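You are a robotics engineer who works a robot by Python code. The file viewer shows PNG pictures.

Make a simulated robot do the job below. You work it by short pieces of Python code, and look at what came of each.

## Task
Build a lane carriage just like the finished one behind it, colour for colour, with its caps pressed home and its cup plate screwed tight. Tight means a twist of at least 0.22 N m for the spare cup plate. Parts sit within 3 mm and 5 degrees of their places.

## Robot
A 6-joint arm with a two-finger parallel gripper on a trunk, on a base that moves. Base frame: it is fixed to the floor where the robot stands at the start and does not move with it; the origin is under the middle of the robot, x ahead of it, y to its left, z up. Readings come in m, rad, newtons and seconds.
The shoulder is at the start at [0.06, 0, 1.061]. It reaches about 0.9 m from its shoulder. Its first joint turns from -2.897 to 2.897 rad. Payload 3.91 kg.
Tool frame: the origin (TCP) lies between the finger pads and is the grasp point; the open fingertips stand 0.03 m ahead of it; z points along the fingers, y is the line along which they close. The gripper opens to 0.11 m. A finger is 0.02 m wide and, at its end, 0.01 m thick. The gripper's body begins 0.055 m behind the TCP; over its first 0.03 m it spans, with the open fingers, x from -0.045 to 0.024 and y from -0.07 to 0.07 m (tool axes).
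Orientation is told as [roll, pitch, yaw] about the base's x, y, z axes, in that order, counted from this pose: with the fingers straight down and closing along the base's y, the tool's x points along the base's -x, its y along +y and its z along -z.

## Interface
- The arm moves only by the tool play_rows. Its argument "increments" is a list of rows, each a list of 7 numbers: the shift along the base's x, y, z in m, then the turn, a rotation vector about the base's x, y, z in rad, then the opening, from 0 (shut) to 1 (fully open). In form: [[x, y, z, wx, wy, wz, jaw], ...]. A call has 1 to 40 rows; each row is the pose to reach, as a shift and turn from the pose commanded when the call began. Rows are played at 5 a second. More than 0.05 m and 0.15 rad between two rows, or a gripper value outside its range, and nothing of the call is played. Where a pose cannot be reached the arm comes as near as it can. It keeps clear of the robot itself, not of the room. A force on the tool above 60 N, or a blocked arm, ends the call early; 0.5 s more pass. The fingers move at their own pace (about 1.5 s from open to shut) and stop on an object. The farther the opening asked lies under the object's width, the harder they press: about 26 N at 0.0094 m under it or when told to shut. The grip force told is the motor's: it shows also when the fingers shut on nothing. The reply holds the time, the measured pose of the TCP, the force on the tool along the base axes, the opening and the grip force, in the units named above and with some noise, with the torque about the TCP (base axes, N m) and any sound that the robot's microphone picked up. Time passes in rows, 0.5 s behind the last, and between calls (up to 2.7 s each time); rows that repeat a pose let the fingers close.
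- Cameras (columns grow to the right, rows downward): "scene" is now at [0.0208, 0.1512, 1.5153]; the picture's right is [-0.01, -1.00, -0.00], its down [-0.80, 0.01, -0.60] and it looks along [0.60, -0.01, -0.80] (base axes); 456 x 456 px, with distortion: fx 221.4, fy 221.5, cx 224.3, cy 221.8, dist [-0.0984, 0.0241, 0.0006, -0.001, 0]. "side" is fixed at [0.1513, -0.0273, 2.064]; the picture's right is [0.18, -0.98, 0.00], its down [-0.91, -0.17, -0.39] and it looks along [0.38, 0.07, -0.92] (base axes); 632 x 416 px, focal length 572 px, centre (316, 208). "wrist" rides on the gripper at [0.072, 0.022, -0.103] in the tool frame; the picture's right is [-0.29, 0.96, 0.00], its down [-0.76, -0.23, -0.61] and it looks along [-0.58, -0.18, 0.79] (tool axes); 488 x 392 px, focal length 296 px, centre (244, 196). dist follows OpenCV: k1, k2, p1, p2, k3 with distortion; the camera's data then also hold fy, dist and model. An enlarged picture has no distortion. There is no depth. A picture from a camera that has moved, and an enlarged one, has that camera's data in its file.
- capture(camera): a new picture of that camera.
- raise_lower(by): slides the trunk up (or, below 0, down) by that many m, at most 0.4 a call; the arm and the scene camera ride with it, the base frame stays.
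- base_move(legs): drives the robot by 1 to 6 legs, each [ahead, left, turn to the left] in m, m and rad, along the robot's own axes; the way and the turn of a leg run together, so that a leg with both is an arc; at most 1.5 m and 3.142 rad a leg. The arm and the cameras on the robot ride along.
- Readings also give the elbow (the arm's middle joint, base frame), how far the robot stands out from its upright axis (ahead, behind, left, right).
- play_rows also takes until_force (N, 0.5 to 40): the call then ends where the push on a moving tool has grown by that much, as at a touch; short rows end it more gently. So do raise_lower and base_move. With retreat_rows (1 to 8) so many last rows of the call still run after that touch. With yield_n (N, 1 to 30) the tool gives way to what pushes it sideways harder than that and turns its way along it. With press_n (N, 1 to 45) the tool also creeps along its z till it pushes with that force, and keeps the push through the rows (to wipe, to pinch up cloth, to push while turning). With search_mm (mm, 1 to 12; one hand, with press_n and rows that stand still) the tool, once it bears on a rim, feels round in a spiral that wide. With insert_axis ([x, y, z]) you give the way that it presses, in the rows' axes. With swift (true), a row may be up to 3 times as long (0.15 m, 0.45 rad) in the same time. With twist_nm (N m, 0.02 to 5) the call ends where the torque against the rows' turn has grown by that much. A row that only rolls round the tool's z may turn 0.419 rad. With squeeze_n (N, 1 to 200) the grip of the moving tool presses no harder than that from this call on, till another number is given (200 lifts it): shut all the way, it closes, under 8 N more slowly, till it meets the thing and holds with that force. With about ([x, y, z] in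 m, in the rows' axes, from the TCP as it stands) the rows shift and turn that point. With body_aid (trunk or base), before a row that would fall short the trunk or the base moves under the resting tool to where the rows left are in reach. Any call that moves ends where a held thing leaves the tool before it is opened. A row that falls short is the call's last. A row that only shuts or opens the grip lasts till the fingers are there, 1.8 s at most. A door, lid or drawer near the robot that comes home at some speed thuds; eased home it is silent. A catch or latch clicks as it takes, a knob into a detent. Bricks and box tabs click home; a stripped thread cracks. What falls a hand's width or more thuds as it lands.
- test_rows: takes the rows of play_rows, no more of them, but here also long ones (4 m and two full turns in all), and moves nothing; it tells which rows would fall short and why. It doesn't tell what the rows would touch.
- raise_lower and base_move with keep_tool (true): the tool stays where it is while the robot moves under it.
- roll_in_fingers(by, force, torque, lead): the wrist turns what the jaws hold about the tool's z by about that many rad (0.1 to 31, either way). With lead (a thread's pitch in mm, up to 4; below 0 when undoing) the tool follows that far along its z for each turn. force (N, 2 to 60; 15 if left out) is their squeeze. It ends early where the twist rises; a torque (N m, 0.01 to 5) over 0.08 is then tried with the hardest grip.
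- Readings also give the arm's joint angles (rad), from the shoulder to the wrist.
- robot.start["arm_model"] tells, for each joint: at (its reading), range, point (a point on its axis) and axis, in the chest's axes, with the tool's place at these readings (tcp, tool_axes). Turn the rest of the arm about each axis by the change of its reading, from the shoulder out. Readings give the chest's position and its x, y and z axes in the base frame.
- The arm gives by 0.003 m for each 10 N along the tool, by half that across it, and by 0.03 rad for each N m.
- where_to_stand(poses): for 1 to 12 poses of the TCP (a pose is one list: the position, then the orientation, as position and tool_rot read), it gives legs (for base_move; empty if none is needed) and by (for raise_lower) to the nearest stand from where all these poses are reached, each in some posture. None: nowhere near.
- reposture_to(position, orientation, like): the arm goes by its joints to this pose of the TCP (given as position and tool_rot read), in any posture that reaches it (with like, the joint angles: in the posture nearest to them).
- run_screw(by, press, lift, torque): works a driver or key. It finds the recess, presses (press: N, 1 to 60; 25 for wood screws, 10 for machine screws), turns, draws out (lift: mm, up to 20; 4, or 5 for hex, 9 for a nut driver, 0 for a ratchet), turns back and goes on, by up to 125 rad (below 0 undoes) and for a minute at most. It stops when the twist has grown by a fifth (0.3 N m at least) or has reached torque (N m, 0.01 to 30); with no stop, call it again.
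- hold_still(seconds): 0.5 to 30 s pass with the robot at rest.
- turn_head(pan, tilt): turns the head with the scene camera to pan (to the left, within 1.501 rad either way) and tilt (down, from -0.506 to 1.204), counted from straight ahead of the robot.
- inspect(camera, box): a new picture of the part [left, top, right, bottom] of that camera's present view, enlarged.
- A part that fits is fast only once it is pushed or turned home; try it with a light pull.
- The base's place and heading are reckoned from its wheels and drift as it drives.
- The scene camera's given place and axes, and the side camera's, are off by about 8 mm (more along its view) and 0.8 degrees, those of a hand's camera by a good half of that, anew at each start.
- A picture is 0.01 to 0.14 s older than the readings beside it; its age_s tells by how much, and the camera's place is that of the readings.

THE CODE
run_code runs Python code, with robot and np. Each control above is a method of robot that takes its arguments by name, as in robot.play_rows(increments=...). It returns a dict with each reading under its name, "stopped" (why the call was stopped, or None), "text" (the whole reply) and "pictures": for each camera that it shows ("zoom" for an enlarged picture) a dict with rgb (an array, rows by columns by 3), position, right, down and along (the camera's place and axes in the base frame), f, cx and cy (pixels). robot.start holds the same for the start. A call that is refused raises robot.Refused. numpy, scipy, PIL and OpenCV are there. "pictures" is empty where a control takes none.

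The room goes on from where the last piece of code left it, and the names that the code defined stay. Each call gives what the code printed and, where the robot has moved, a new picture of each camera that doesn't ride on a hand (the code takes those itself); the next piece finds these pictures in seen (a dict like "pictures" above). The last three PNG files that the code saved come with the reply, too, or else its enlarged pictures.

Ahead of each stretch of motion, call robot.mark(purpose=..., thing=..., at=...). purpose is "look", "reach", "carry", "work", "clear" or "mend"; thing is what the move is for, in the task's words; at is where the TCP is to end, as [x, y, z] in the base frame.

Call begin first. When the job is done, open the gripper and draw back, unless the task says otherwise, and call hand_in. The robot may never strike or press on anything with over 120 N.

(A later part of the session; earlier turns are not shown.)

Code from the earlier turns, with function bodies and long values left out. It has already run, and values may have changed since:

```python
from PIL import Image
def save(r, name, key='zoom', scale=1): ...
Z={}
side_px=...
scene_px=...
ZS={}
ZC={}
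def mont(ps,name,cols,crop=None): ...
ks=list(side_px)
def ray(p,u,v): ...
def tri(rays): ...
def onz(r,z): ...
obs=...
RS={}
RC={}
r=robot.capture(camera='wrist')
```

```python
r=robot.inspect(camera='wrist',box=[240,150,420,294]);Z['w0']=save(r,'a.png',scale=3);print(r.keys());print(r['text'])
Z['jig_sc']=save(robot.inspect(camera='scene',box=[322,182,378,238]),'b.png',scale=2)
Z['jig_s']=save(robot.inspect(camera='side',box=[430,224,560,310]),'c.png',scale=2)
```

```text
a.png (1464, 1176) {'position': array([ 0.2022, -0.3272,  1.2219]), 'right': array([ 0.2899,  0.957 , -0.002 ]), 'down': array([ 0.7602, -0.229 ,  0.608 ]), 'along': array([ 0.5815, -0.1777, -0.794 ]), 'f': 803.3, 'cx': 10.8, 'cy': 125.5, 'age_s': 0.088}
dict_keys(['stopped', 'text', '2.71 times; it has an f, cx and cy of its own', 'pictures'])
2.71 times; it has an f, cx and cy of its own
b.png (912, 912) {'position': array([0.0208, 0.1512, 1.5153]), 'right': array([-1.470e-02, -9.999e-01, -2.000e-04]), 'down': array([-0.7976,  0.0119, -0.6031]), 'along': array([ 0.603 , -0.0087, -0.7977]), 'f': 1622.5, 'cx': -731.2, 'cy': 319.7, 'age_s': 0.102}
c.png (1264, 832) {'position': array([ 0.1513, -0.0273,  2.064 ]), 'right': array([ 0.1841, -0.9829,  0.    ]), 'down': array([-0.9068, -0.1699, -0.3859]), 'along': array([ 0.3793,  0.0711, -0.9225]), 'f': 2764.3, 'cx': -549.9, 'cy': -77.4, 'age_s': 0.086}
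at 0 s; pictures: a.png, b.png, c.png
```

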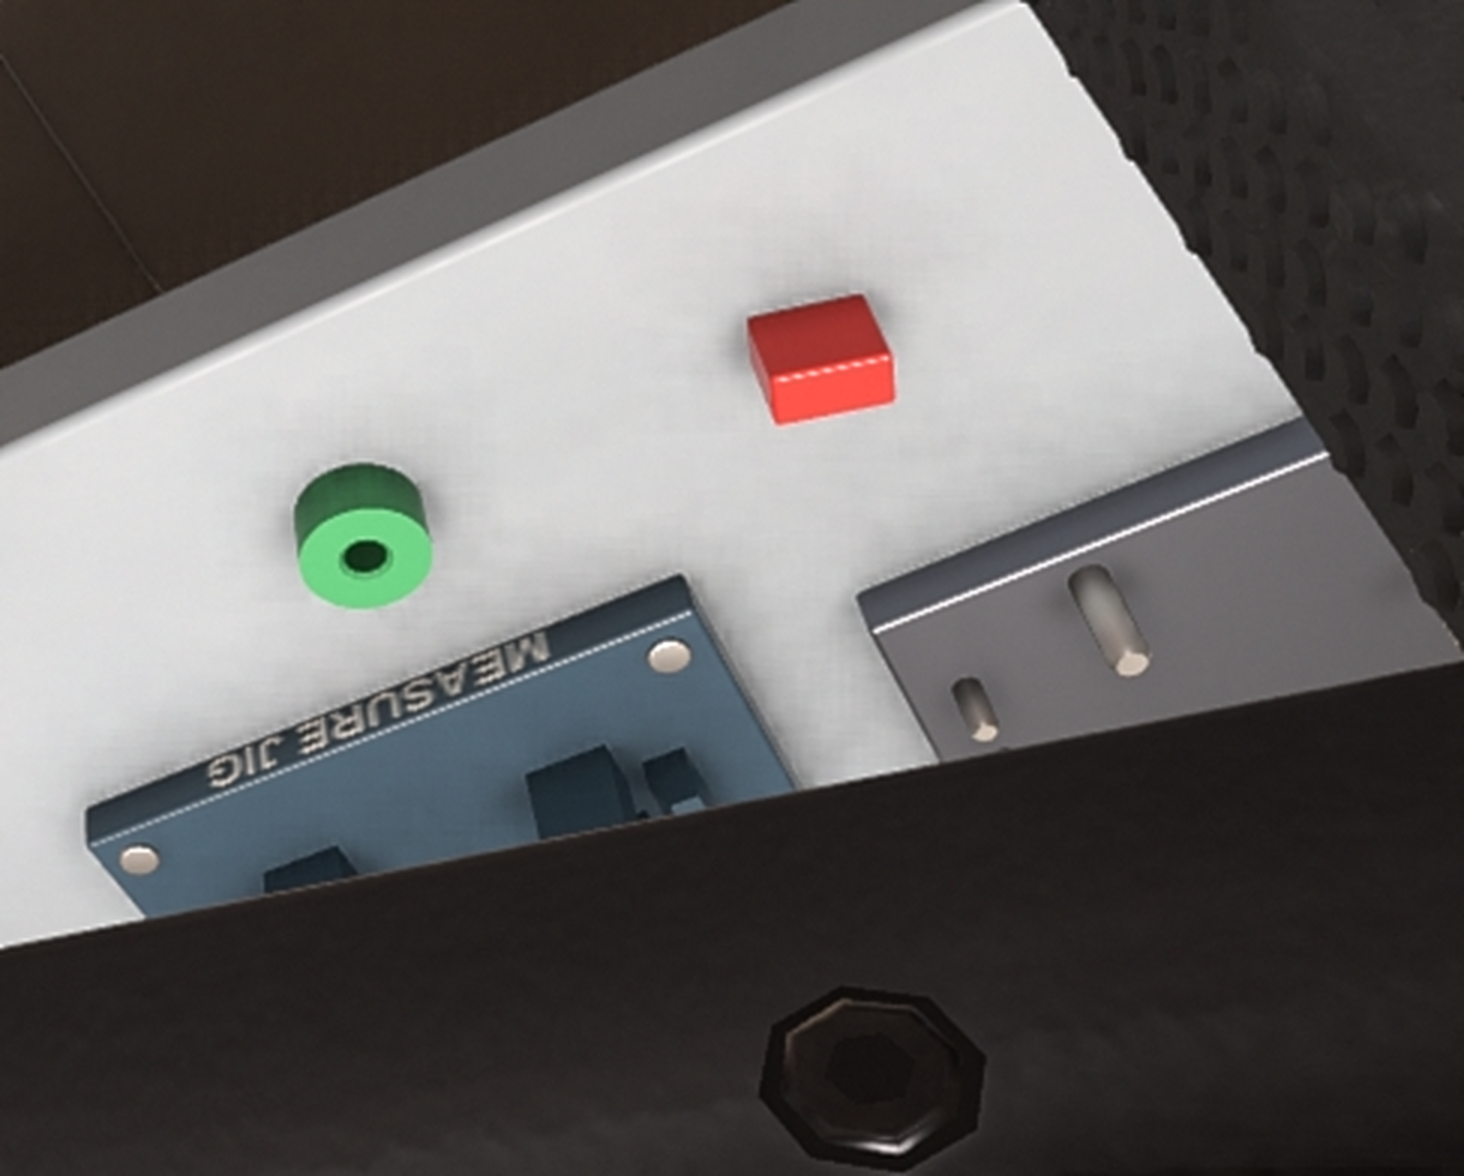

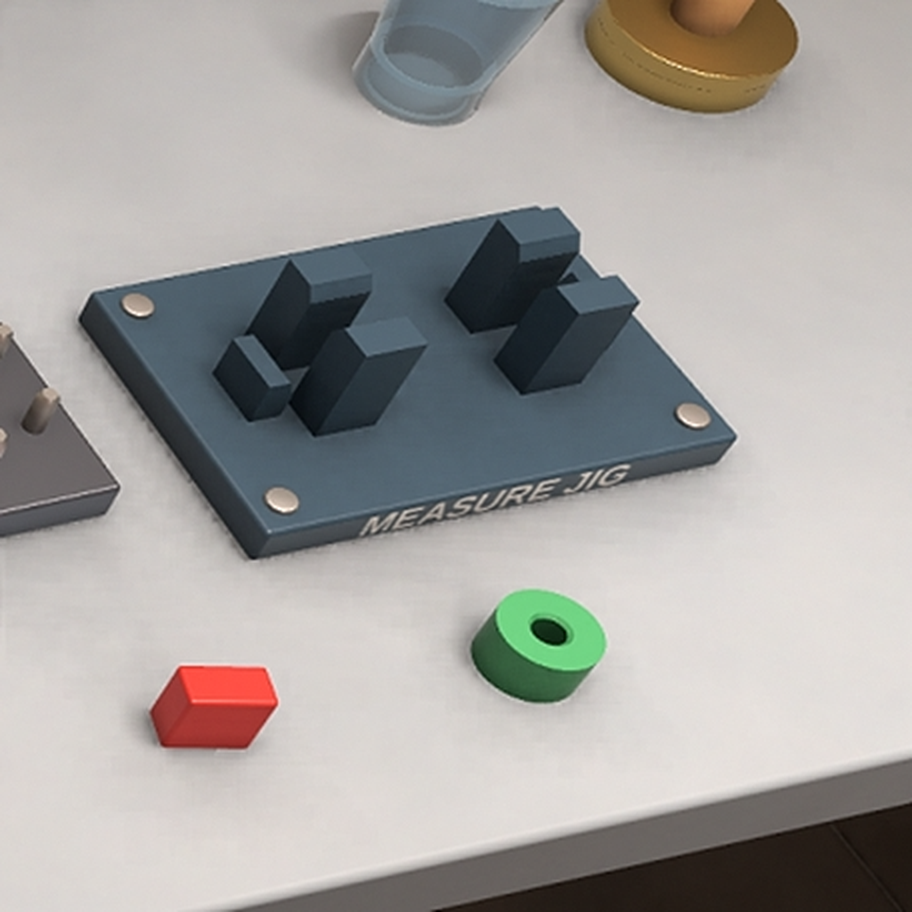

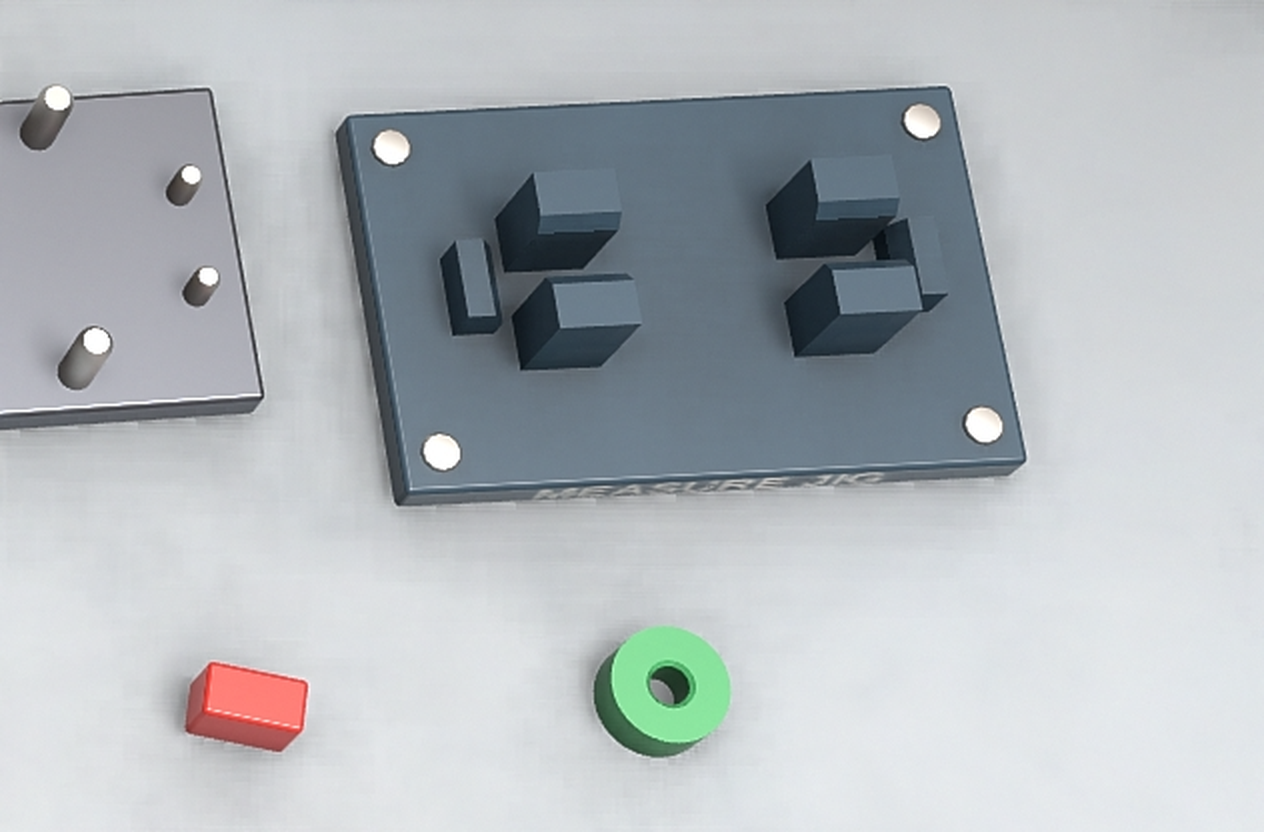

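```python
from scipy.optimize import least_squares
from scipy.spatial.transform import Rotation as Rot
import cv2
OB=[] # (camname, pic, point, u, v)
for k,(im,a,b) in obs.items():
    OB.append(('side',ZS[im],k,a[0]+116,a[1]+8));OB.append(('scene',ZC[im],k,b[0]+28,b[1]+28))
def add(cam,p,d,s):
    for k,(u,v) in d.items(): OB.append((cam,p,k,u/s,v/s))
add('side',Z['base'],dict(BL=(304,245),BR=(936,203),FL=(342,545),FR=(984,501),ST=(645,366),SB=(1100,297),SF=(1121,422),pBL=(65,263),pBR=(1125,193),pFR=(1189,569),pFL=(107,643),tFL=(102,663),tFR=(1178,590)),2)
add('scene',Z['base_sc'],dict(BL=(238,328),BR=(638,246),FL=(335,489),FR=(745,400),ST=(493,354),SB=(755,296),SF=(801,360),pBL=(68,397),pBR=(731,258),pFR=(872,453),pFL=(179,604),tFL=(171,631),tFR=(860,479)),2)
add('wrist',Z['w0'],dict(FR=(1131,662),SF=(985,731),jFL=(669,656),jFR=(139,859),g=(365,558),r1=(894,401),r2=(778,425),r3=(773,379),r4=(891,356),pFR=(875,632),tFR=(857,596)),3)
add('side',Z['jig_s'],dict(jBL=(391,147),jFL=(441,452),jFR=(983,424),g=(670,684)),2)
add('scene',Z['jig_sc'],dict(jBL=(138,305),jFL=(282,499),jFR=(693,415),g=(551,630)),2)
add('side',Z['model'],dict(mBL=(75,149),mBR=(532,129),mFL=(64,329),mFR=(535,308),kBL=(173,145),kBR=(408,135),kFL=(168,249),kFR=(408,237),mb1=(472,173),mb2=(473,216),mcup=(286,175.5)),1)
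add('scene',Z['model_sc'],dict(mBL=(61,209),mBR=(367,160),mFL=(68,304),mFR=(395,248),kBL=(131,175),kBR=(292,149),kFL=(139,227),kFR=(305,200),mb1=(338,170),mb2=(343,190),mcup=(214,172.5)),1)
groups=[['o1','o2','w1','w2','g'],['c1','c2','c3','c4'],['b1','b2'],['r1','r2','r3','r4'],['BL','BR','FL','FR'],['SB','SF'],['pBL','pBR','pFL','pFR'],['tFL','tFR'],['jBL','jFL','jFR'],['mBL','mBR','mFL','mFR'],['kBL','kBR','kFL','kFR'],['mb1','mb2']]
def camRT(p,e=None):
    R=np.array([p['right'],p['down'],p['along']]).T
    U,_,Vt=np.linalg.svd(R);R=U@Vt
    t=np.array(p['position'],float)
    if e is not None:
        t=t+R@e[:3];R=R@Rot.from_rotvec(e[3:6]).as_matrix()
    return R,t
def proj(p,X,e=None):
    R,t=camRT(p,e);c=(np.asarray(X)-t)@R
    return np.stack([p['cx']+p['f']*c[...,0]/c[...,2],p['cy']+p['f']*c[...,1]/c[...,2]],-1)
def rayE(p,u,v,e=None):
    R,t=camRT(p,e);d=R@np.array([(u-p['cx'])/p['f'],(v-p['cy'])/p['f'],1]);return t,d/np.linalg.norm(d)
names=sorted({o[2] for o in OB});cams=['side','scene','wrist']
X0=np.array([tri([ray(o[1],o[3],o[4]) for o in OB if o[2]==n])[0] for n in names])
pri={'side':[.005,.005,.008,.008,.008,.008],'scene':[.005,.005,.008,.008,.008,.008],'wrist':[.003,.003,.004,.005,.005,.005]}
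def res(x):
    E={c:x[6*i:6*i+6] for i,c in enumerate(cams)};P=dict(zip(names,x[18:].reshape(-1,3)))
    r=[]
    for c,p,n,u,v in OB: r+=list((proj(p,P[n],E[c])-[u,v])/1.0)
    for c in cams: r+=list(E[c]/pri[c])
    for g in groups:
        m=np.mean([P[n][2] for n in g]); r+=[(P[n][2]-m)/0.0002 for n in g]
    return np.array(r)
s=least_squares(res,np.r_[np.zeros(18),X0.ravel()],x_scale=0.001)
E0={c:s.x[6*i:6*i+6] for i,c in enumerate(cams)};P0=dict(zip(names,s.x[18:].reshape(-1,3)))
np.set_printoptions(suppress=True,precision=4,linewidth=160)
print(np.sqrt(np.mean(s.fun**2)),E0)
C=np.linalg.inv(s.jac.T@s.jac);sd=np.sqrt(np.diag(C))[18:].reshape(-1,3)
for n,d in zip(names,sd): print(n,P0[n],d)
```

```text
0.3758167637759638 {'side': array([-0.0014, -0.0014,  0.0067,  0.0021,  0.0045,  0.0049]), 'scene': array([ 0.0009, -0.004 , -0.01  ,  0.0072, -0.0149, -0.0028]), 'wrist': array([-0.0006, -0.0015,  0.0009,  0.0018, -0.0016,  0.    ])}
BL [ 0.5973 -0.0946  0.8873] [0.0049 0.0031 0.0055]
BR [ 0.6261 -0.2079  0.8874] [0.0051 0.0032 0.0055]
FL [ 0.5416 -0.1091  0.8874] [0.0045 0.003  0.0055]
FR [ 0.5705 -0.2219  0.8873] [0.0047 0.0031 0.0055]
SB [ 0.6175 -0.2412  0.8763] [0.0051 0.0032 0.0056]
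SF [ 0.594  -0.2471  0.8763] [0.0049 0.0032 0.0056]
ST [ 0.5838 -0.1583  0.8911] [0.0048 0.0031 0.0056]
b1 [0.4019 0.335  0.8671] [0.0043 0.005  0.0058]
b2 [0.4213 0.3205 0.8671] [0.0043 0.005  0.0058]
brass [0.4215 0.0802 0.8698] [0.004  0.0035 0.0057]
c1 [0.4796 0.4018 0.8637] [0.0048 0.0056 0.0058]
c2 [0.363  0.3958 0.8637] [0.0042 0.0055 0.0058]
c3 [0.3477 0.502  0.8637] [0.0044 0.0063 0.0058]
c4 [0.7804 0.6107 0.8637] [0.0073 0.0079 0.0058]
cup [ 0.9735 -0.3969  0.8733] [0.0082 0.0045 0.0059]
g [ 0.5218 -0.3578  0.8655] [0.0046 0.0035 0.0058]
jBL [ 0.6367 -0.2878  0.865 ] [0.0053 0.0034 0.0058]
jFL [ 0.5662 -0.3043  0.865 ] [0.0048 0.0033 0.0058]
jFR [ 0.5944 -0.4237  0.865 ] [0.0051 0.0039 0.0058]
kBL [0.7586 0.3879 0.9222] [0.0065 0.0059 0.0054]
kBR [0.7851 0.2748 0.9222] [0.0066 0.0051 0.0054]
kFL [0.7022 0.3745 0.9222] [0.0061 0.0057 0.0054]
kFR [0.7293 0.2615 0.9222] [0.0061 0.0049 0.0054]
mBL [0.7685 0.4506 0.8826] [0.0068 0.0065 0.0057]
mBR [0.8218 0.2237 0.8825] [0.0069 0.0049 0.0057]
mFL [0.6685 0.4273 0.8826] [0.006  0.0061 0.0057]
mFR [0.7218 0.2    0.8826] [0.0061 0.0046 0.0057]
mb1 [0.776  0.2416 0.9104] [0.0065 0.0049 0.0056]
mb2 [0.7527 0.236  0.9104] [0.0063 0.0048 0.0056]
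mcup [0.7462 0.3252 0.9332] [0.0064 0.0054 0.0055]
o1 [0.6359 0.4695 0.8655] [0.0059 0.0064 0.0058]
o2 [0.561  0.4903 0.8655] [0.0054 0.0064 0.0058]
pBL [ 0.5945 -0.0528  0.8637] [0.005  0.0032 0.0057]
pBR [ 0.6439 -0.2462  0.8637] [0.0053 0.0033 0.0057]
pFL [ 0.5232 -0.0711  0.8637] [0.0045 0.0031 0.0057]
pFR [ 0.5724 -0.2641  0.8637] [0.0048 0.0032 0.0057]
r1 [ 0.5068 -0.2562  0.8716] [0.0044 0.0031 0.0056]
r2 [ 0.5063 -0.2778  0.8715] [0.0044 0.0032 0.0056]
r3 [ 0.495  -0.2776  0.8715] [0.0043 0.0031 0.0056]
r4 [ 0.4954 -0.2559  0.8715] [0.0043 0.0031 0.0056]
tFL [ 0.5224 -0.0711  0.8533] [0.0045 0.0031 0.0058]
tFR [ 0.5717 -0.2646  0.8534] [0.0048 0.0032 0.0058]
w1 [0.5865 0.2781 0.8655] [0.0052 0.0049 0.0058]
w2 [ 0.8948 -0.3258  0.8654] [0.0074 0.0041 0.0058]
at 0 s; pictures: none, as the robot has not moved
```

```python
Z['sheet_sc']=save(robot.inspect(camera='scene',box=[200,95,335,230]),'a.png',scale=2)
Z['all_sc']=save(robot.inspect(camera='scene',box=[70,130,396,456]),'b.png',scale=2)
Z['rob_s']=save(robot.inspect(camera='side',box=[200,290,632,416]),'c.png',scale=2)
for pos in ([0.78,0.61,0.885],[0.9735,-0.397,0.89]):
    print(robot.where_to_stand(poses=[pos+[0,0,0.25],[0.584,-0.158,0.90,0,0,0.25]])['text'])
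```

```text
a.png (912, 912) {'position': array([0.0208, 0.1512, 1.5153]), 'right': array([-0.0147, -0.9999, -0.0002]), 'down': array([-0.7976,  0.0119, -0.6031]), 'along': array([ 0.603 , -0.0087, -0.7977]), 'f': 707.2, 'cx': 80.5, 'cy': 429.0, 'age_s': 0.102}
b.png (912, 912) {'position': array([0.0208, 0.1512, 1.5153]), 'right': array([-0.0147, -0.9999, -0.0002]), 'down': array([-0.7976,  0.0119, -0.6031]), 'along': array([ 0.603 , -0.0087, -0.7977]), 'f': 278.9, 'cx': 214.7, 'cy': 126.4, 'age_s': 0.102}
c.png (1264, 832) {'position': array([ 0.1513, -0.0273,  2.064 ]), 'right': array([ 0.1841, -0.9829,  0.    ]), 'down': array([-0.9068, -0.1699, -0.3859]), 'along': array([ 0.3793,  0.0711, -0.9225]), 'f': 836.0, 'cx': 169.7, 'cy': 111.7, 'age_s': 0.086}
legs: [[0.375, 0.15, 0.0], [0.0, 0.0, 0.524]]
by: -0.2
legs: [[0.45, -0.375, 0.0]]
by: -0.2
at 0 s; pictures: scene, side, a.png, b.png, c.png
```

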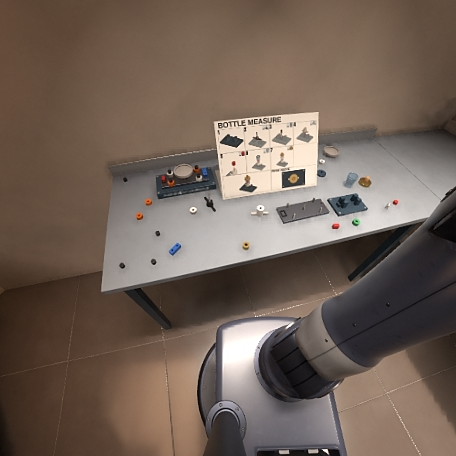

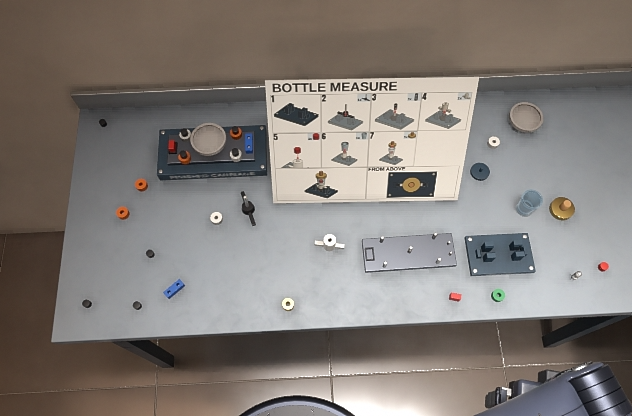

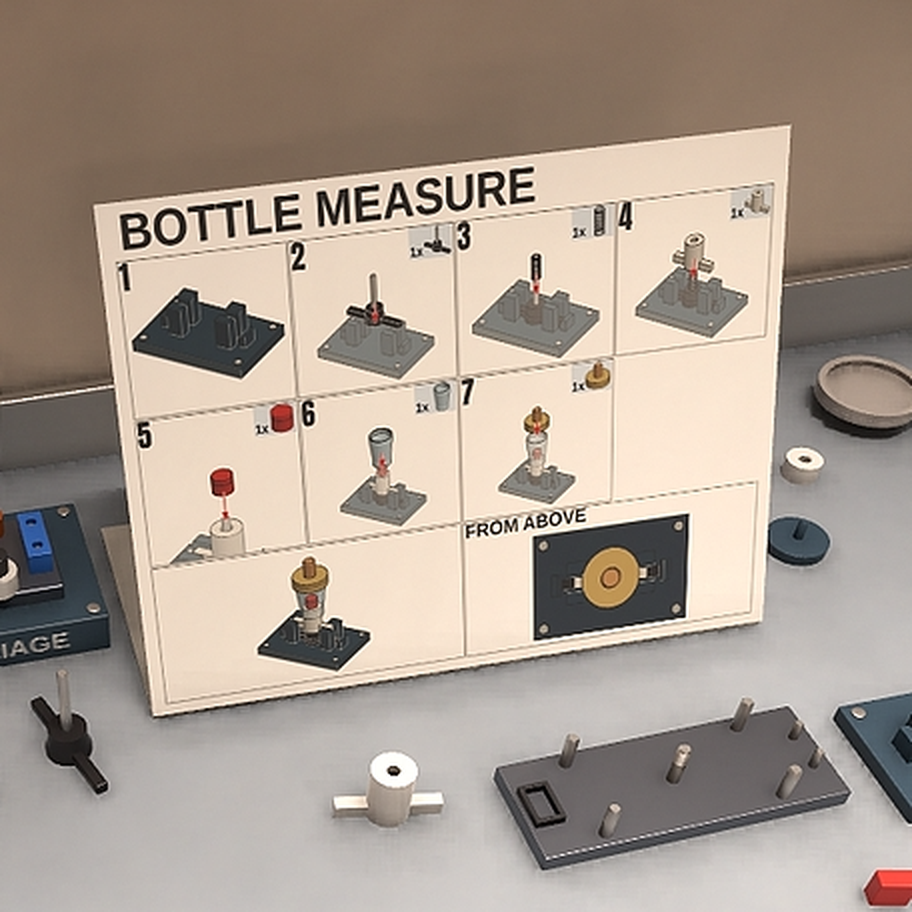

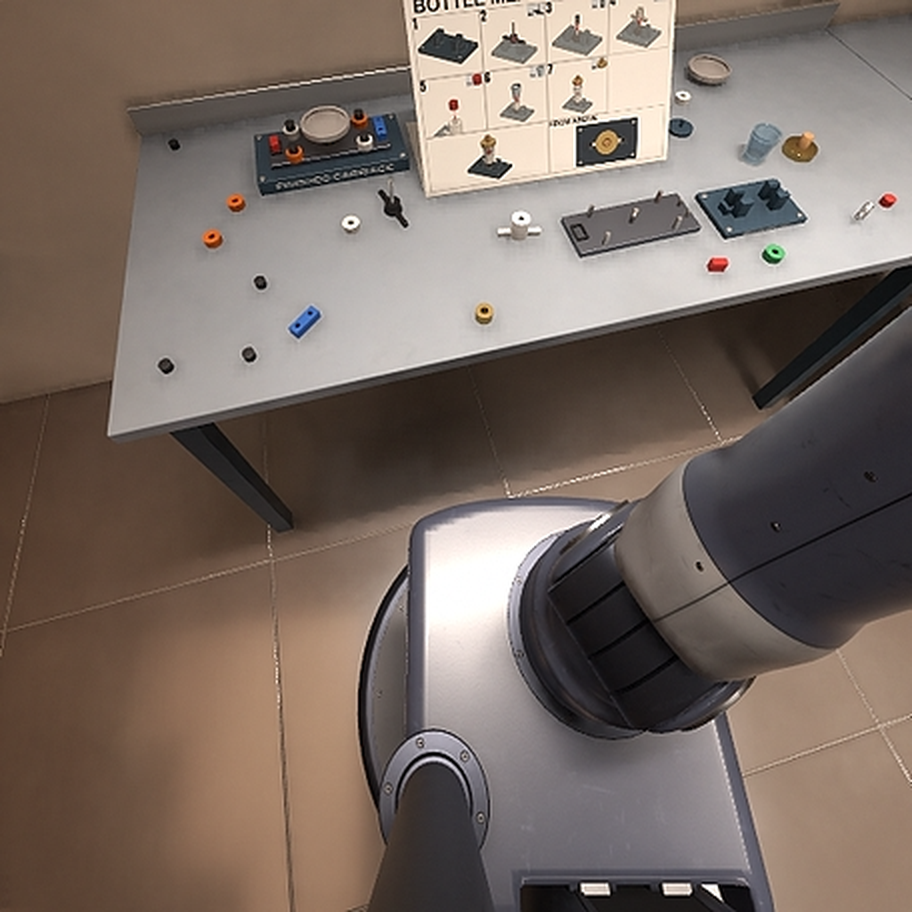

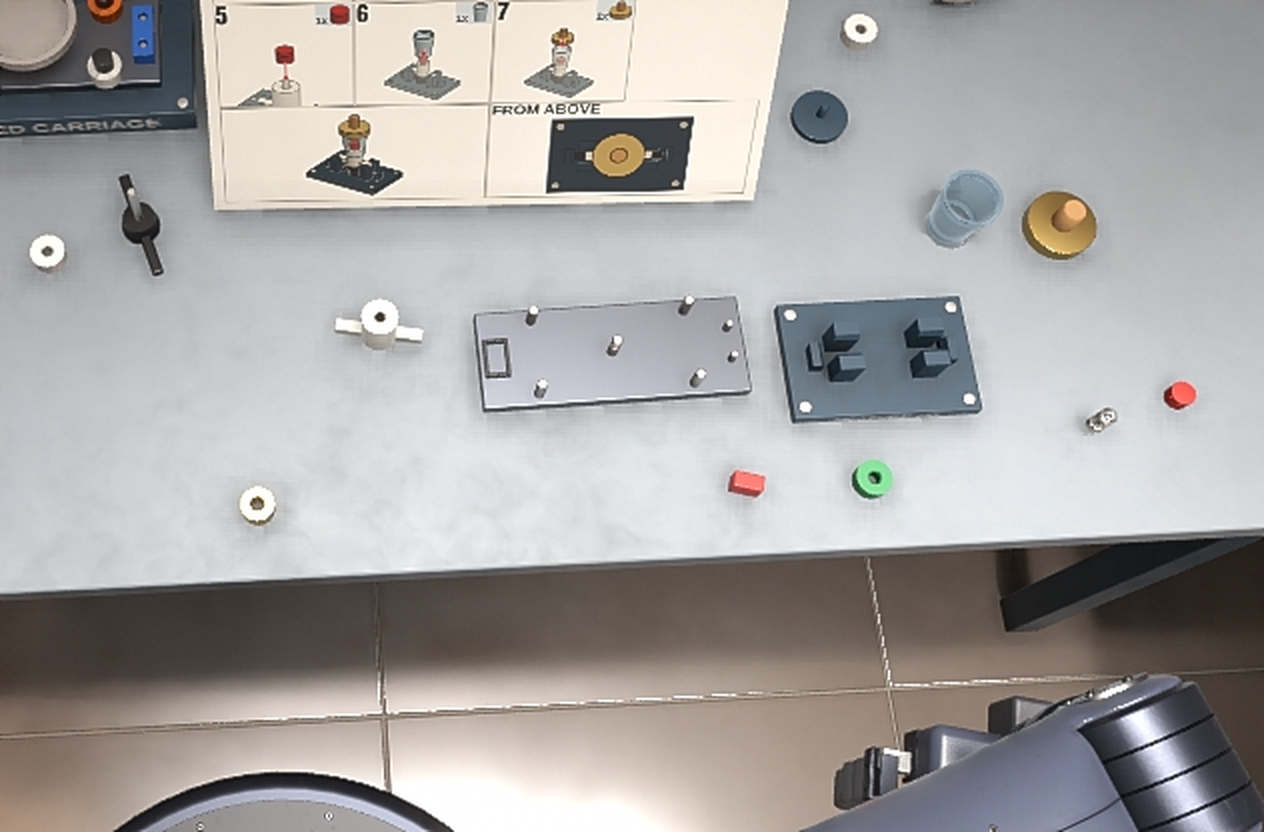

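```python
sd_=robot.start['pictures']['side']
def S(p,u,v,s=1):return rayE(p,u/s,v/s,E0['side'])
def Cc(p,u,v,s=1):return rayE(p,u/s,v/s,E0['scene'])
zt=0.851
a=onz(S(Z['rob_s'],0,593,2),zt);b=onz(S(Z['rob_s'],1264,529,2),zt)
th=np.arctan2(b[0]-a[0],a[1]-b[1]);print('edge',a,b,np.degrees(th))
nv=np.array([np.cos(th),np.sin(th),0]);uv=np.array([-np.sin(th),np.cos(th),0])
def nu(X):return np.array([X@nv,X@uv,X[2]])
print('edge',nu(a),nu(b))
for n,s1,c1 in [('TL',(28,80),(94,205)),('TR',(1231,62),(791,125)),('BR',(1110,753),(761,621)),('BL',(76,771),(153,716))]:
    X,e=tri([S(Z['sheet'],*s1,2),Cc(Z['sheet_sc'],*c1,2)]);print('sheet',n,X,nu(X),np.round(e,4))
print('corner FL',nu(onz(Cc(Z['all_sc'],108,436,2),zt)))
print('back lip',nu(onz(Cc(Z['all_sc'],139,133,2),zt)), nu(tri([Cc(Z['all_sc'],127,109,2),S(sd_,72,94)])[0]))
for px in [(293,528),(275,531),(290,512),(757,409),(775,404)]:print('leg',nu(onz(Cc(Z['all_sc'],*px,2),0)))
print('leg side',nu(onz(S(Z['rob_s'],1005,630,2),0)),nu(onz(S(sd_,174,367),0)))
print('wall',nu(onz(Cc(Z['all_sc'],50,392,2),0)))
for z in (0.86,0.895):
  for px in [(415,522),(460,503),(530,496),(620,503),(410,700),(745,790)]:print('chest',z,onz(Cc(Z['all_sc'],*px,2),z))
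for k in ['o1','o2','w1','w2','c1','c2','c3','c4','b1','brass','r1','cup','ST','BL','BR','FL','FR','SB']:print(k,nu(P0[k]))
print('glass top',nu(tri([S(Z['right'],672,650,2),Cc(Z['scr'],289,396,2)])[0]))
print('black stem top',nu(tri([S(Z['left'],921,170,2),Cc(Z['model_sc'],366,310,1)])[0]))
```

```text
edge [0.329  0.2507 0.851 ] [ 0.5381 -0.6431  0.851 ] 13.165628446967172
edge [0.3775 0.1691 0.851 ] [ 0.3775 -0.7487  0.851 ]
sheet TL [0.7952 0.1902 1.118 ] [0.8177 0.004  1.118 ] [0.0005 0.0005]
sheet TR [ 0.8785 -0.2244  1.1182] [ 0.8043 -0.4186  1.1182] [0.0003 0.0003]
sheet BR [ 0.7317 -0.2543  0.855 ] [ 0.6545 -0.4143  0.855 ] [0.0002 0.0002]
sheet BL [0.6474 0.1601 0.8563] [0.6669 0.0085 0.8563] [0.0002 0.0002]
corner FL [0.376  0.4772 0.851 ]
back lip [0.9553 0.4843 0.851 ] [0.9527 0.4805 0.9064]
leg [0.4303 0.4201 0.    ]
leg [0.4339 0.4646 0.    ]
leg [0.4697 0.4244 0.    ]
leg [ 0.4338 -0.8818  0.    ]
leg [ 0.435  -0.9396  0.    ]
leg side [ 0.4352 -0.8874  0.    ] [0.4322 0.418  0.    ]
wall [0.9612 1.0796 0.    ]
chest 0.86 [0.1565 0.1726 0.86  ]
chest 0.86 [0.1758 0.1225 0.86  ]
chest 0.86 [0.1827 0.0435 0.86  ]
chest 0.86 [ 0.1747 -0.0559  0.86  ]
chest 0.86 [0.004  0.1754 0.86  ]
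chest 0.86 [-0.0575 -0.1143  0.86  ]
chest 0.895 [0.1492 0.1714 0.895 ]
chest 0.895 [0.1675 0.124  0.895 ]
chest 0.895 [0.174  0.0491 0.895 ]
chest 0.895 [ 0.1665 -0.045   0.895 ]
chest 0.895 [0.0047 0.1741 0.895 ]
chest 0.895 [-0.0535 -0.1004  0.895 ]
o1 [0.7261 0.3123 0.8655]
o2 [0.658  0.3497 0.8655]
w1 [0.6345 0.1372 0.8655]
w2 [ 0.797  -0.5211  0.8654]
c1 [0.5585 0.282  0.8637]
c2 [0.4437 0.3027 0.8637]
c3 [0.4529 0.4096 0.8637]
c4 [0.899  0.4169 0.8637]
b1 [0.4677 0.2346 0.8671]
brass [ 0.4286 -0.0179  0.8698]
r1 [ 0.4352 -0.3649  0.8716]
cup [ 0.8575 -0.6082  0.8733]
ST [ 0.5324 -0.2871  0.8911]
BL [ 0.56   -0.2282  0.8873]
BR [ 0.5623 -0.3451  0.8874]
FL [ 0.5025 -0.2296  0.8874]
FR [ 0.5049 -0.346   0.8873]
SB [ 0.5463 -0.3755  0.8763]
glass top [ 0.6259 -0.5644  0.9061]
black stem top [0.6573 0.0668 0.9176]
at 0 s; pictures: none, as the robot has not moved
```

```python
from scipy.ndimage import map_coordinates, gaussian_filter
def circ(c,r,z,ang):
    return np.stack([c[0]+r*np.cos(ang),c[1]+r*np.sin(ang),np.full(len(ang),z)],1)
def cyl_curves(x,y,z0,z1,r,campos,n=48,bottom=True,sides=True):
    out=[circ((x,y),r,z1,np.linspace(0,2*np.pi,n))]
    d=campos[:2]-[x,y];a0=np.arctan2(d[1],d[0]);h=np.arccos(min(1,r/np.linalg.norm(d)))
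    if bottom: out.append(circ((x,y),r,z0,np.linspace(a0-h*.9,a0+h*.9,n//2)))
    if sides:
        for a in (a0-h,a0+h):
            out.append(np.stack([np.full(5,x+r*np.cos(a)),np.full(5,y+r*np.sin(a)),np.linspace(z0,z1,7)[1:-1]],1))
    return out
def prep(p,sig=1.0):
    key='_g%g'%sig
    if key not in p: p[key]=gaussian_filter(np.sqrt(np.asarray(p['rgb'],float)+4)*16,(sig,sig,0))
    return p[key]
def edge_find(p,pts,nrm,rad):
    g=prep(p);t=np.arange(-rad-1,rad+1.01,0.25)
    xy=pts[:,None,:]+nrm[:,None,:]*t[None,:,None]-0.5
    v=np.stack([map_coordinates(g[...,c],[xy[...,1],xy[...,0]],order=1,mode='nearest') for c in range(3)],-1)
    d=np.linalg.norm(v[:,8:]-v[:,:-8],axis=-1);tt=t[4:-4]
    d=gaussian_filter(d,(0,1.5))
    i=np.argmax(d*np.exp(-0.5*(tt/rad/1.0)**2),1);st=d[np.arange(len(i)),i]
    # climb to the local peak
    for _ in range(6):
        l=np.clip(i-1,0,len(tt)-1);r_=np.clip(i+1,0,len(tt)-1);ar=np.arange(len(i))
        i=np.where(d[ar,l]>d[ar,i],l,np.where(d[ar,r_]>d[ar,i],r_,i))
    H,W=g.shape[:2]
    ok=(st>6)&(i>0)&(i<len(tt)-1)&(pts[:,0]>2)&(pts[:,0]<W-2)&(pts[:,1]>2)&(pts[:,1]<H-2)
    return pts+nrm*tt[i][:,None],ok
def pc(p,e,curves):
    P=[];N=[]
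    for c in curves:
        q=proj(p,c,e);t=np.gradient(q,axis=0);t/=np.linalg.norm(t,axis=1)[:,None]+1e-9
        P.append(q);N.append(np.stack([-t[:,1],t[:,0]],1))
    return np.vstack(P),np.vstack(N)
def efit(views,model,x0,rads=(8,5,3,2),prior=None):
    x=np.array(x0,float)
    for rad in rads:
        T=[]
        for p,e in views:
            q,n=pc(p,e,model(x,camRT(p,e)[1]));t,ok=edge_find(p,q,n,rad);T.append((t,n,ok))
        def f(y):
            r=[(((pc(p,e,model(y,camRT(p,e)[1]))[0]-t)*n).sum(1))[ok] for (p,e),(t,n,ok) in zip(views,T)]
            if prior is not None: r.append((y-np.array(x0))/np.array(prior))
            return np.concatenate(r)
        s=least_squares(f,x,loss='cauchy',f_scale=max(.5,rad/4),x_scale=0.001);x=s.x
    return x,float(np.median(np.abs(s.fun)))
def overlay(p,e,curves,sc=2,col=(0,255,0)):
    im=cv2.resize(np.asarray(p['rgb']).astype(np.uint8),None,fx=sc,fy=sc,interpolation=cv2.INTER_CUBIC)
    for c in curves:
        for q in proj(p,c,e): cv2.circle(im,(int(q[0]*sc),int(q[1]*sc)),1,col,-1)
    return im
ims=[]
for k,r0 in dict(o1=.0135,o2=.0135,w1=.0135,w2=.0135,c1=.008,c2=.008,c3=.008,c4=.008,brass=.012).items():
    m=lambda x,cp:cyl_curves(*x,cp)
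    V=[(ZS[k],E0['side']),(ZC[k],E0['scene'])]
    x,er=efit(V,m,[P0[k][0],P0[k][1],0.85,P0[k][2],r0]);print(k,x,round(x[3]-x[2],4),round(er,2))
    ims.append(overlay(*V[1],m(x,camRT(*V[1])[1]))[256:656,256:656])
Image.fromarray(np.vstack([np.hstack(ims[i:i+3]) for i in (0,3,6)])).save('a.png')
k='cup';V=[(ZS[k],E0['side']),(ZC[k],E0['scene'])]
x,er=efit(V,m,[P0[k][0],P0[k][1],0.863,P0[k][2],.039]);print(k,x,er)
Image.fromarray(overlay(*V[1],m(x,camRT(*V[1])[1]))).save('b.png')
a=robot.inspect(camera='scene',box=[156,170,176,190])['pictures']['zoom'];b=robot.inspect(camera='scene',box=[274,204,294,224])['pictures']['zoom'];c=robot.inspect(camera='scene',box=[194,162,214,182])['pictures']['zoom']
Z['mred']=a;Z['sock']=b
mont([a,b,c],'c.png',3)
```

```text
o1 [0.6361 0.4697 0.8513 0.8653 0.013 ] 0.0139 0.03
o2 [0.5612 0.4905 0.851  0.865  0.0131] 0.0139 0.03
w1 [0.5864 0.2781 0.8515 0.8655 0.0131] 0.0139 0.19
w2 [ 0.8947 -0.3259  0.8513  0.8655  0.0131] 0.0142 0.23
c1 [0.4792 0.4018 0.8514 0.8643 0.008 ] 0.0129 0.25
c2 [0.363  0.3957 0.8511 0.8642 0.0079] 0.013 0.25
c3 [0.3478 0.5023 0.8503 0.8634 0.008 ] 0.013 0.24
c4 [0.7801 0.6107 0.8513 0.8641 0.008 ] 0.0127 0.22
brass [0.4214 0.0802 0.8516 0.8695 0.0121] 0.0179 0.22
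cup [ 0.9729 -0.3966  0.8641  0.8746  0.0398] 0.2312694643835846
at 0 s; pictures: a.png, b.png, c.png
```

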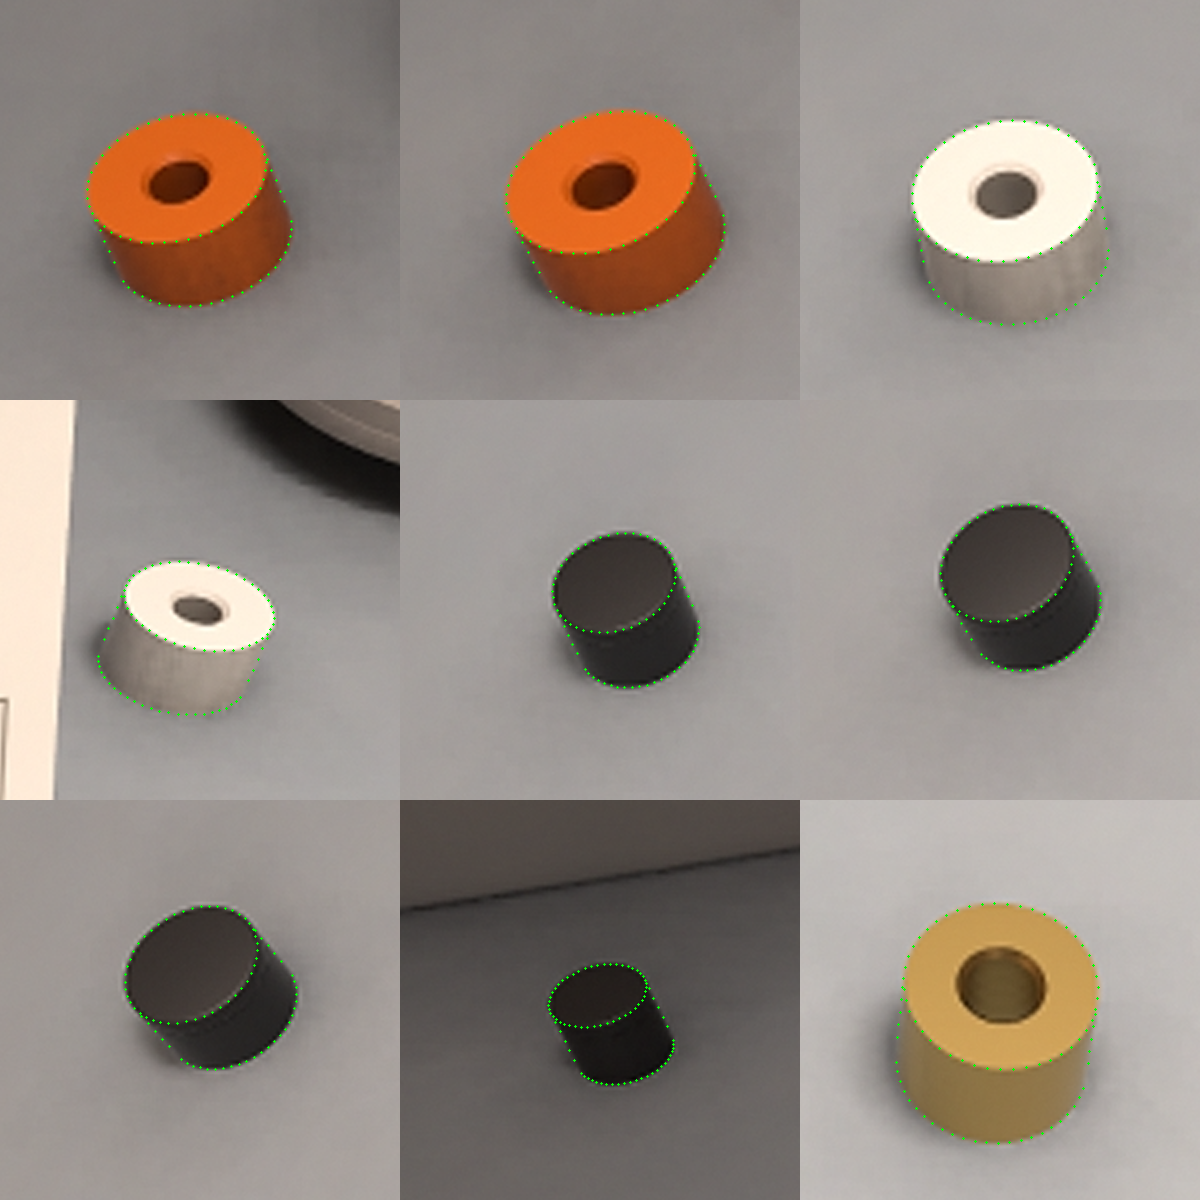

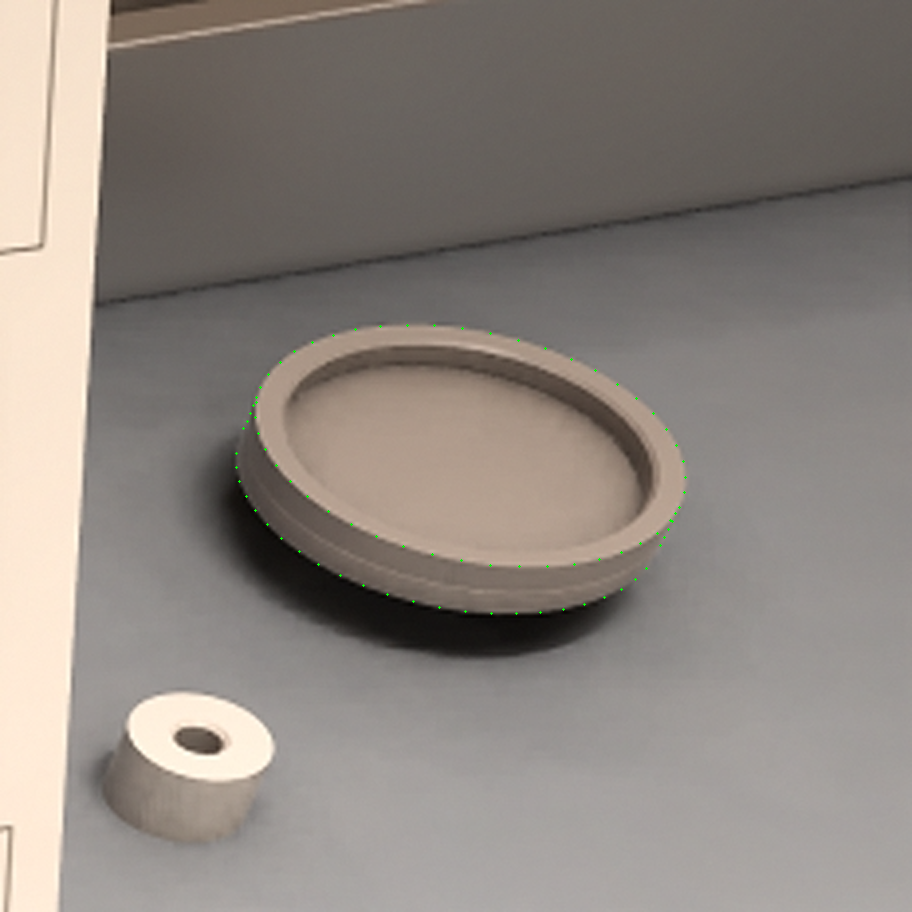

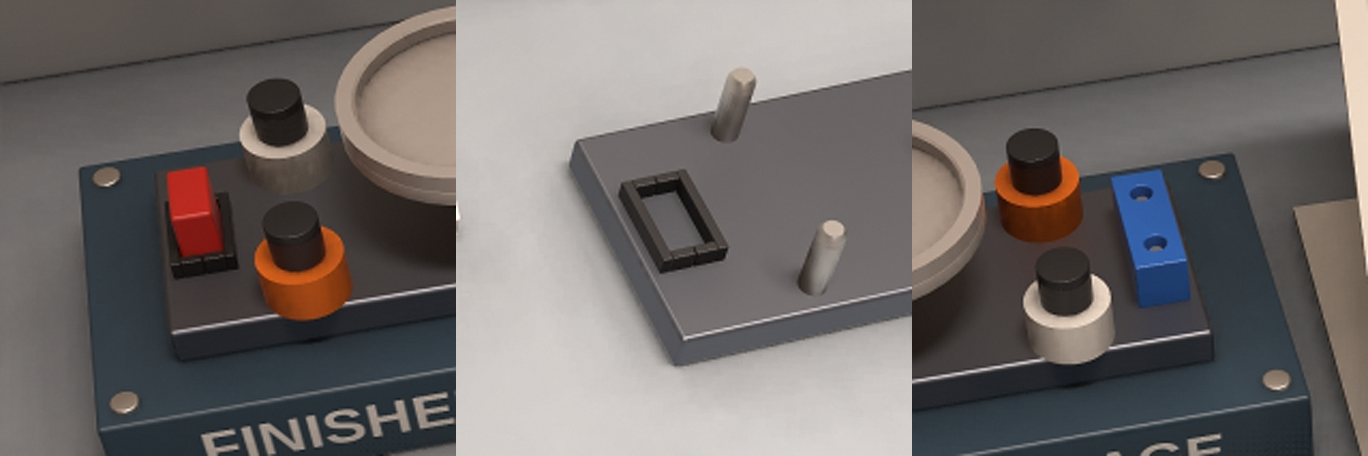

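```python
R0=np.diag([-1.,1,-1])
def Ry(yaw,tilt=0.):
    # tilt>0: fingers lean forward (away from the hand camera)
    return Rot.from_euler('z',yaw)*Rot.from_euler('y',-tilt)
ST_={'p':np.array(robot.start['position'],float),'R':Rot.from_euler('xyz',[0,0,0]),'j':1.0,'last':robot.start}
def show(r):
    print({k:r.get(k) for k in ['time_s','position','tool_rot','wrist_force','moment','width','gripper_force','joint angles','stopped']})
def plan(way,R=None,jaw=None,v=0.04,w=0.13,rspan=(0,1),jspan=(0,1),blend=0.04,nmin=3):
    p0=ST_['p'];pts=[p0]+[np.array(q,float) for q in way]
    path=[pts[0]]
    for i in range(1,len(pts)-1):
        a,b,c=pts[i-1],pts[i],pts[i+1]
        la,lc=np.linalg.norm(a-b),np.linalg.norm(c-b)
        A=b+(a-b)/la*min(blend,la*.5);Cq=b+(c-b)/lc*min(blend,lc*.5)
        path+=[(1-t)**2*A+2*t*(1-t)*b+t*t*Cq for t in np.linspace(0,1,12)]
    path.append(pts[-1]);path=np.array(path)
    sl=np.r_[0,np.cumsum(np.linalg.norm(np.diff(path,axis=0),axis=1)+1e-9)];L=sl[-1]
    R=ST_['R'] if R is None else R;jaw=ST_['j'] if jaw is None else jaw
    rv=(R*ST_['R'].inv()).as_rotvec()
    for n in range(nmin,41):
        t=np.linspace(0,1,n+1);k=min(.5,2.5/n)
        s=np.where(t<k,t*t/(2*k),np.where(t>1-k,1-k-(1-t)**2/(2*k),t-k/2))/(1-k)
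        P=np.stack([np.interp(s*L,sl,path[:,i]) for i in range(3)],1)-p0
        fr=np.clip((s-rspan[0])/(rspan[1]-rspan[0]),0,1);fj=np.clip((s-jspan[0])/(jspan[1]-jspan[0]),0,1)
        if np.linalg.norm(np.diff(P,axis=0),axis=1).max()<=v and np.diff(fr).max()*np.linalg.norm(rv)<=w:break
    rows=np.c_[P,fr[:,None]*rv,ST_['j']+(jaw-ST_['j'])*fj][1:]
    return rows,(pts[-1],R,jaw)
def sync(r):
    ST_['p']=np.array(r['position'],float);ST_['last']=r
def go(way,R=None,jaw=None,test=False,kw={},**k):
    rows,end=plan(way,R,jaw,**k)
    t=robot.test_rows(increments=rows.tolist())
    if test: print(len(rows),t['text']);return t
    r=robot.play_rows(increments=rows.tolist(),**kw)
    ST_['p'],ST_['R'],ST_['j']=end;ST_['last']=r
    if r['stopped']: print(r['text']);sync(r)
    else: show(r)
    return r
red=np.mean([P0[k] for k in ('r1','r2','r3','r4')],0);print(red)
t=go([[0.47,-0.28,1.03],[red[0],red[1],0.945]],Ry(np.radians(88.7)),0.04/0.11,test=True);print(t)
def zoom_at(cam,u,v,z=6):
    W,H={'wrist':(488,392),'scene':(456,456),'side':(632,416)}[cam]
    w,h=W/z/2,H/z/2
    u=min(max(u,w),W-w);v=min(max(v,h),H-h)
    return robot.inspect(camera=cam,box=[int(round(u-w)),int(round(v-h)),int(round(u+w)),int(round(v+h))])['pictures']['zoom']
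Z['fL']=zoom_at('wrist',132,192);Z['fR']=zoom_at('wrist',380,125)
mont([Z['fL'],Z['fR']],'a.png',2)
tcp=np.array(robot.start['position'])
for sy,p in ((-1,Z['fL']),(1,Z['fR'])):
    print([proj(p,tcp+R0@np.array([x,sy*.055,.03])) for x in (.01,-.01)])
print('model red top',tri([S(Z['model'],114,207),Cc(Z['mred'],190,191)]))
```

```text
[ 0.5009 -0.2669  0.8715]
15 every row is in reach
{'stopped': None, 'text': 'every row is in reach', 'every row is in reach': '', 'pictures': {}}
[array([307.2323,  20.2094]), array([411.0798, 195.7335])]
[array([124.3941,  59.4378]), array([139.4466, 286.9998])]
model red top (array([0.723 , 0.4092, 0.9157]), [np.float64(9.848260743430159e-05), np.float64(9.848260743420253e-05)])
at 0 s; pictures: scene, side, a.png
```

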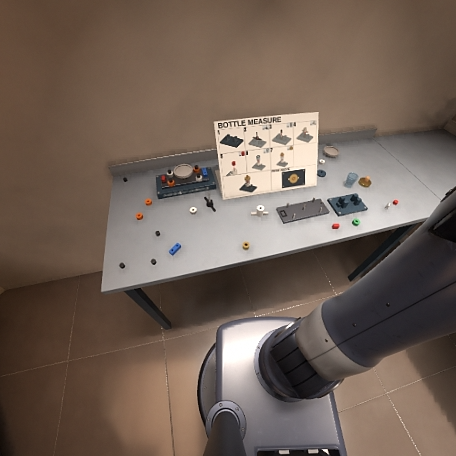

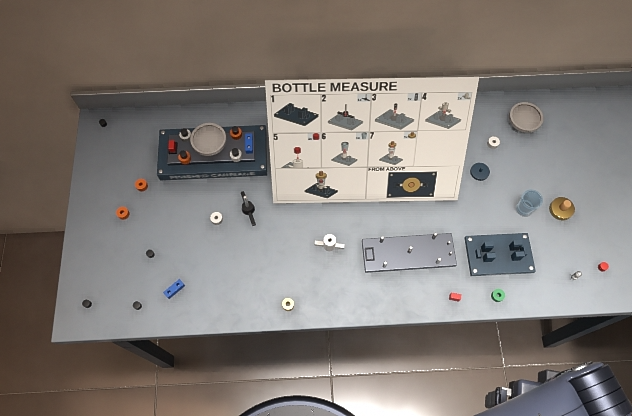

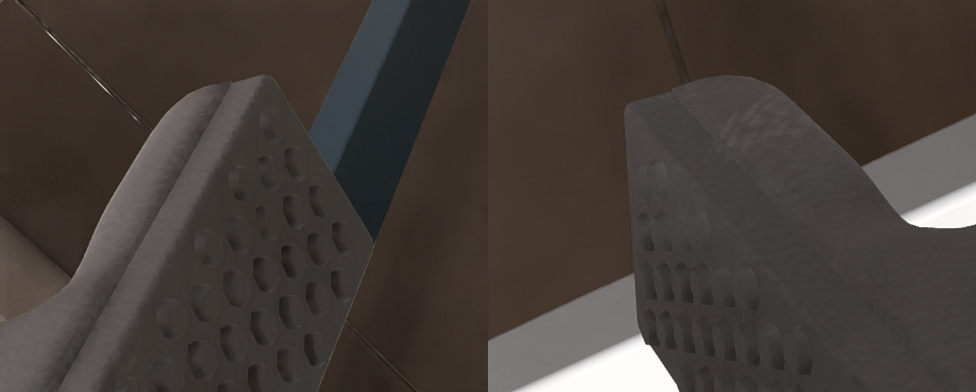

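```python
robot.mark(purpose='reach',thing='red block',at=[0.501,-0.267,0.889])
r=go([[0.47,-0.28,1.03],[red[0],red[1],0.945]],Ry(np.radians(88.7)),0.04/0.11,rspan=(0,.95),jspan=(0,.8))
print(r['text']);print(r['pictures'].keys())
V1=r
W1=save(robot.capture(camera='wrist'),'a.png','wrist',2)
```

```text
{'time_s': 4.2, 'position': [0.5014, -0.2671, 0.9457], 'tool_rot': [-0.003, 0.0, 1.548], 'wrist_force': [0.1, 0.3, 0.3], 'moment': [0.0, -0.01, 0.01], 'width': 0.0401, 'gripper_force': 0.0, 'joint angles': [0.545, 0.782, 0.0, 1.297, 0.0, 1.059, -2.093], 'stopped': None}
time_s: 4.2
position: [0.5014, -0.2671, 0.9457]
tool_rot: [-0.003, 0.0, 1.548]
wrist_force: [0.1, 0.3, 0.3]
moment: [0.0, -0.01, 0.01]
width: 0.0401
gripper_force: 0.0
joint angles: [0.545, 0.782, 0.0, 1.297, 0.0, 1.059, -2.093]
elbow: [0.2638, -0.1222, 1.3397]
joints allow a turn about the tool's z of: [5.061, -0.873]
trunk travel left (down, up): [-0.501, 0.089]
robot x, y, heading: [-0.0006, -0.0003, 0.002]
stands out: [0.557, 0.296, 0.296, 0.366]
chest position: [0.0014, -0.0003, 1.0613]
chest axes: [[1.0, 0.0, -0.0008], [0.0, 1.0, 0.0002], [0.0008, -0.0002, 1.0]]
head pan, tilt: [-0.014, 0.923]
dict_keys([])
a.png (976, 784) {'position': array([ 0.4776, -0.3412,  1.0473]), 'right': array([-0.9498,  0.313 , -0.0021]), 'down': array([0.2477, 0.7559, 0.6061]), 'along': array([ 0.1913,  0.5751, -0.7955]), 'f': 296.3, 'cx': 244.0, 'cy': 196.0, 'age_s': 0.094}
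at 4 s; pictures: scene, side, a.png
```

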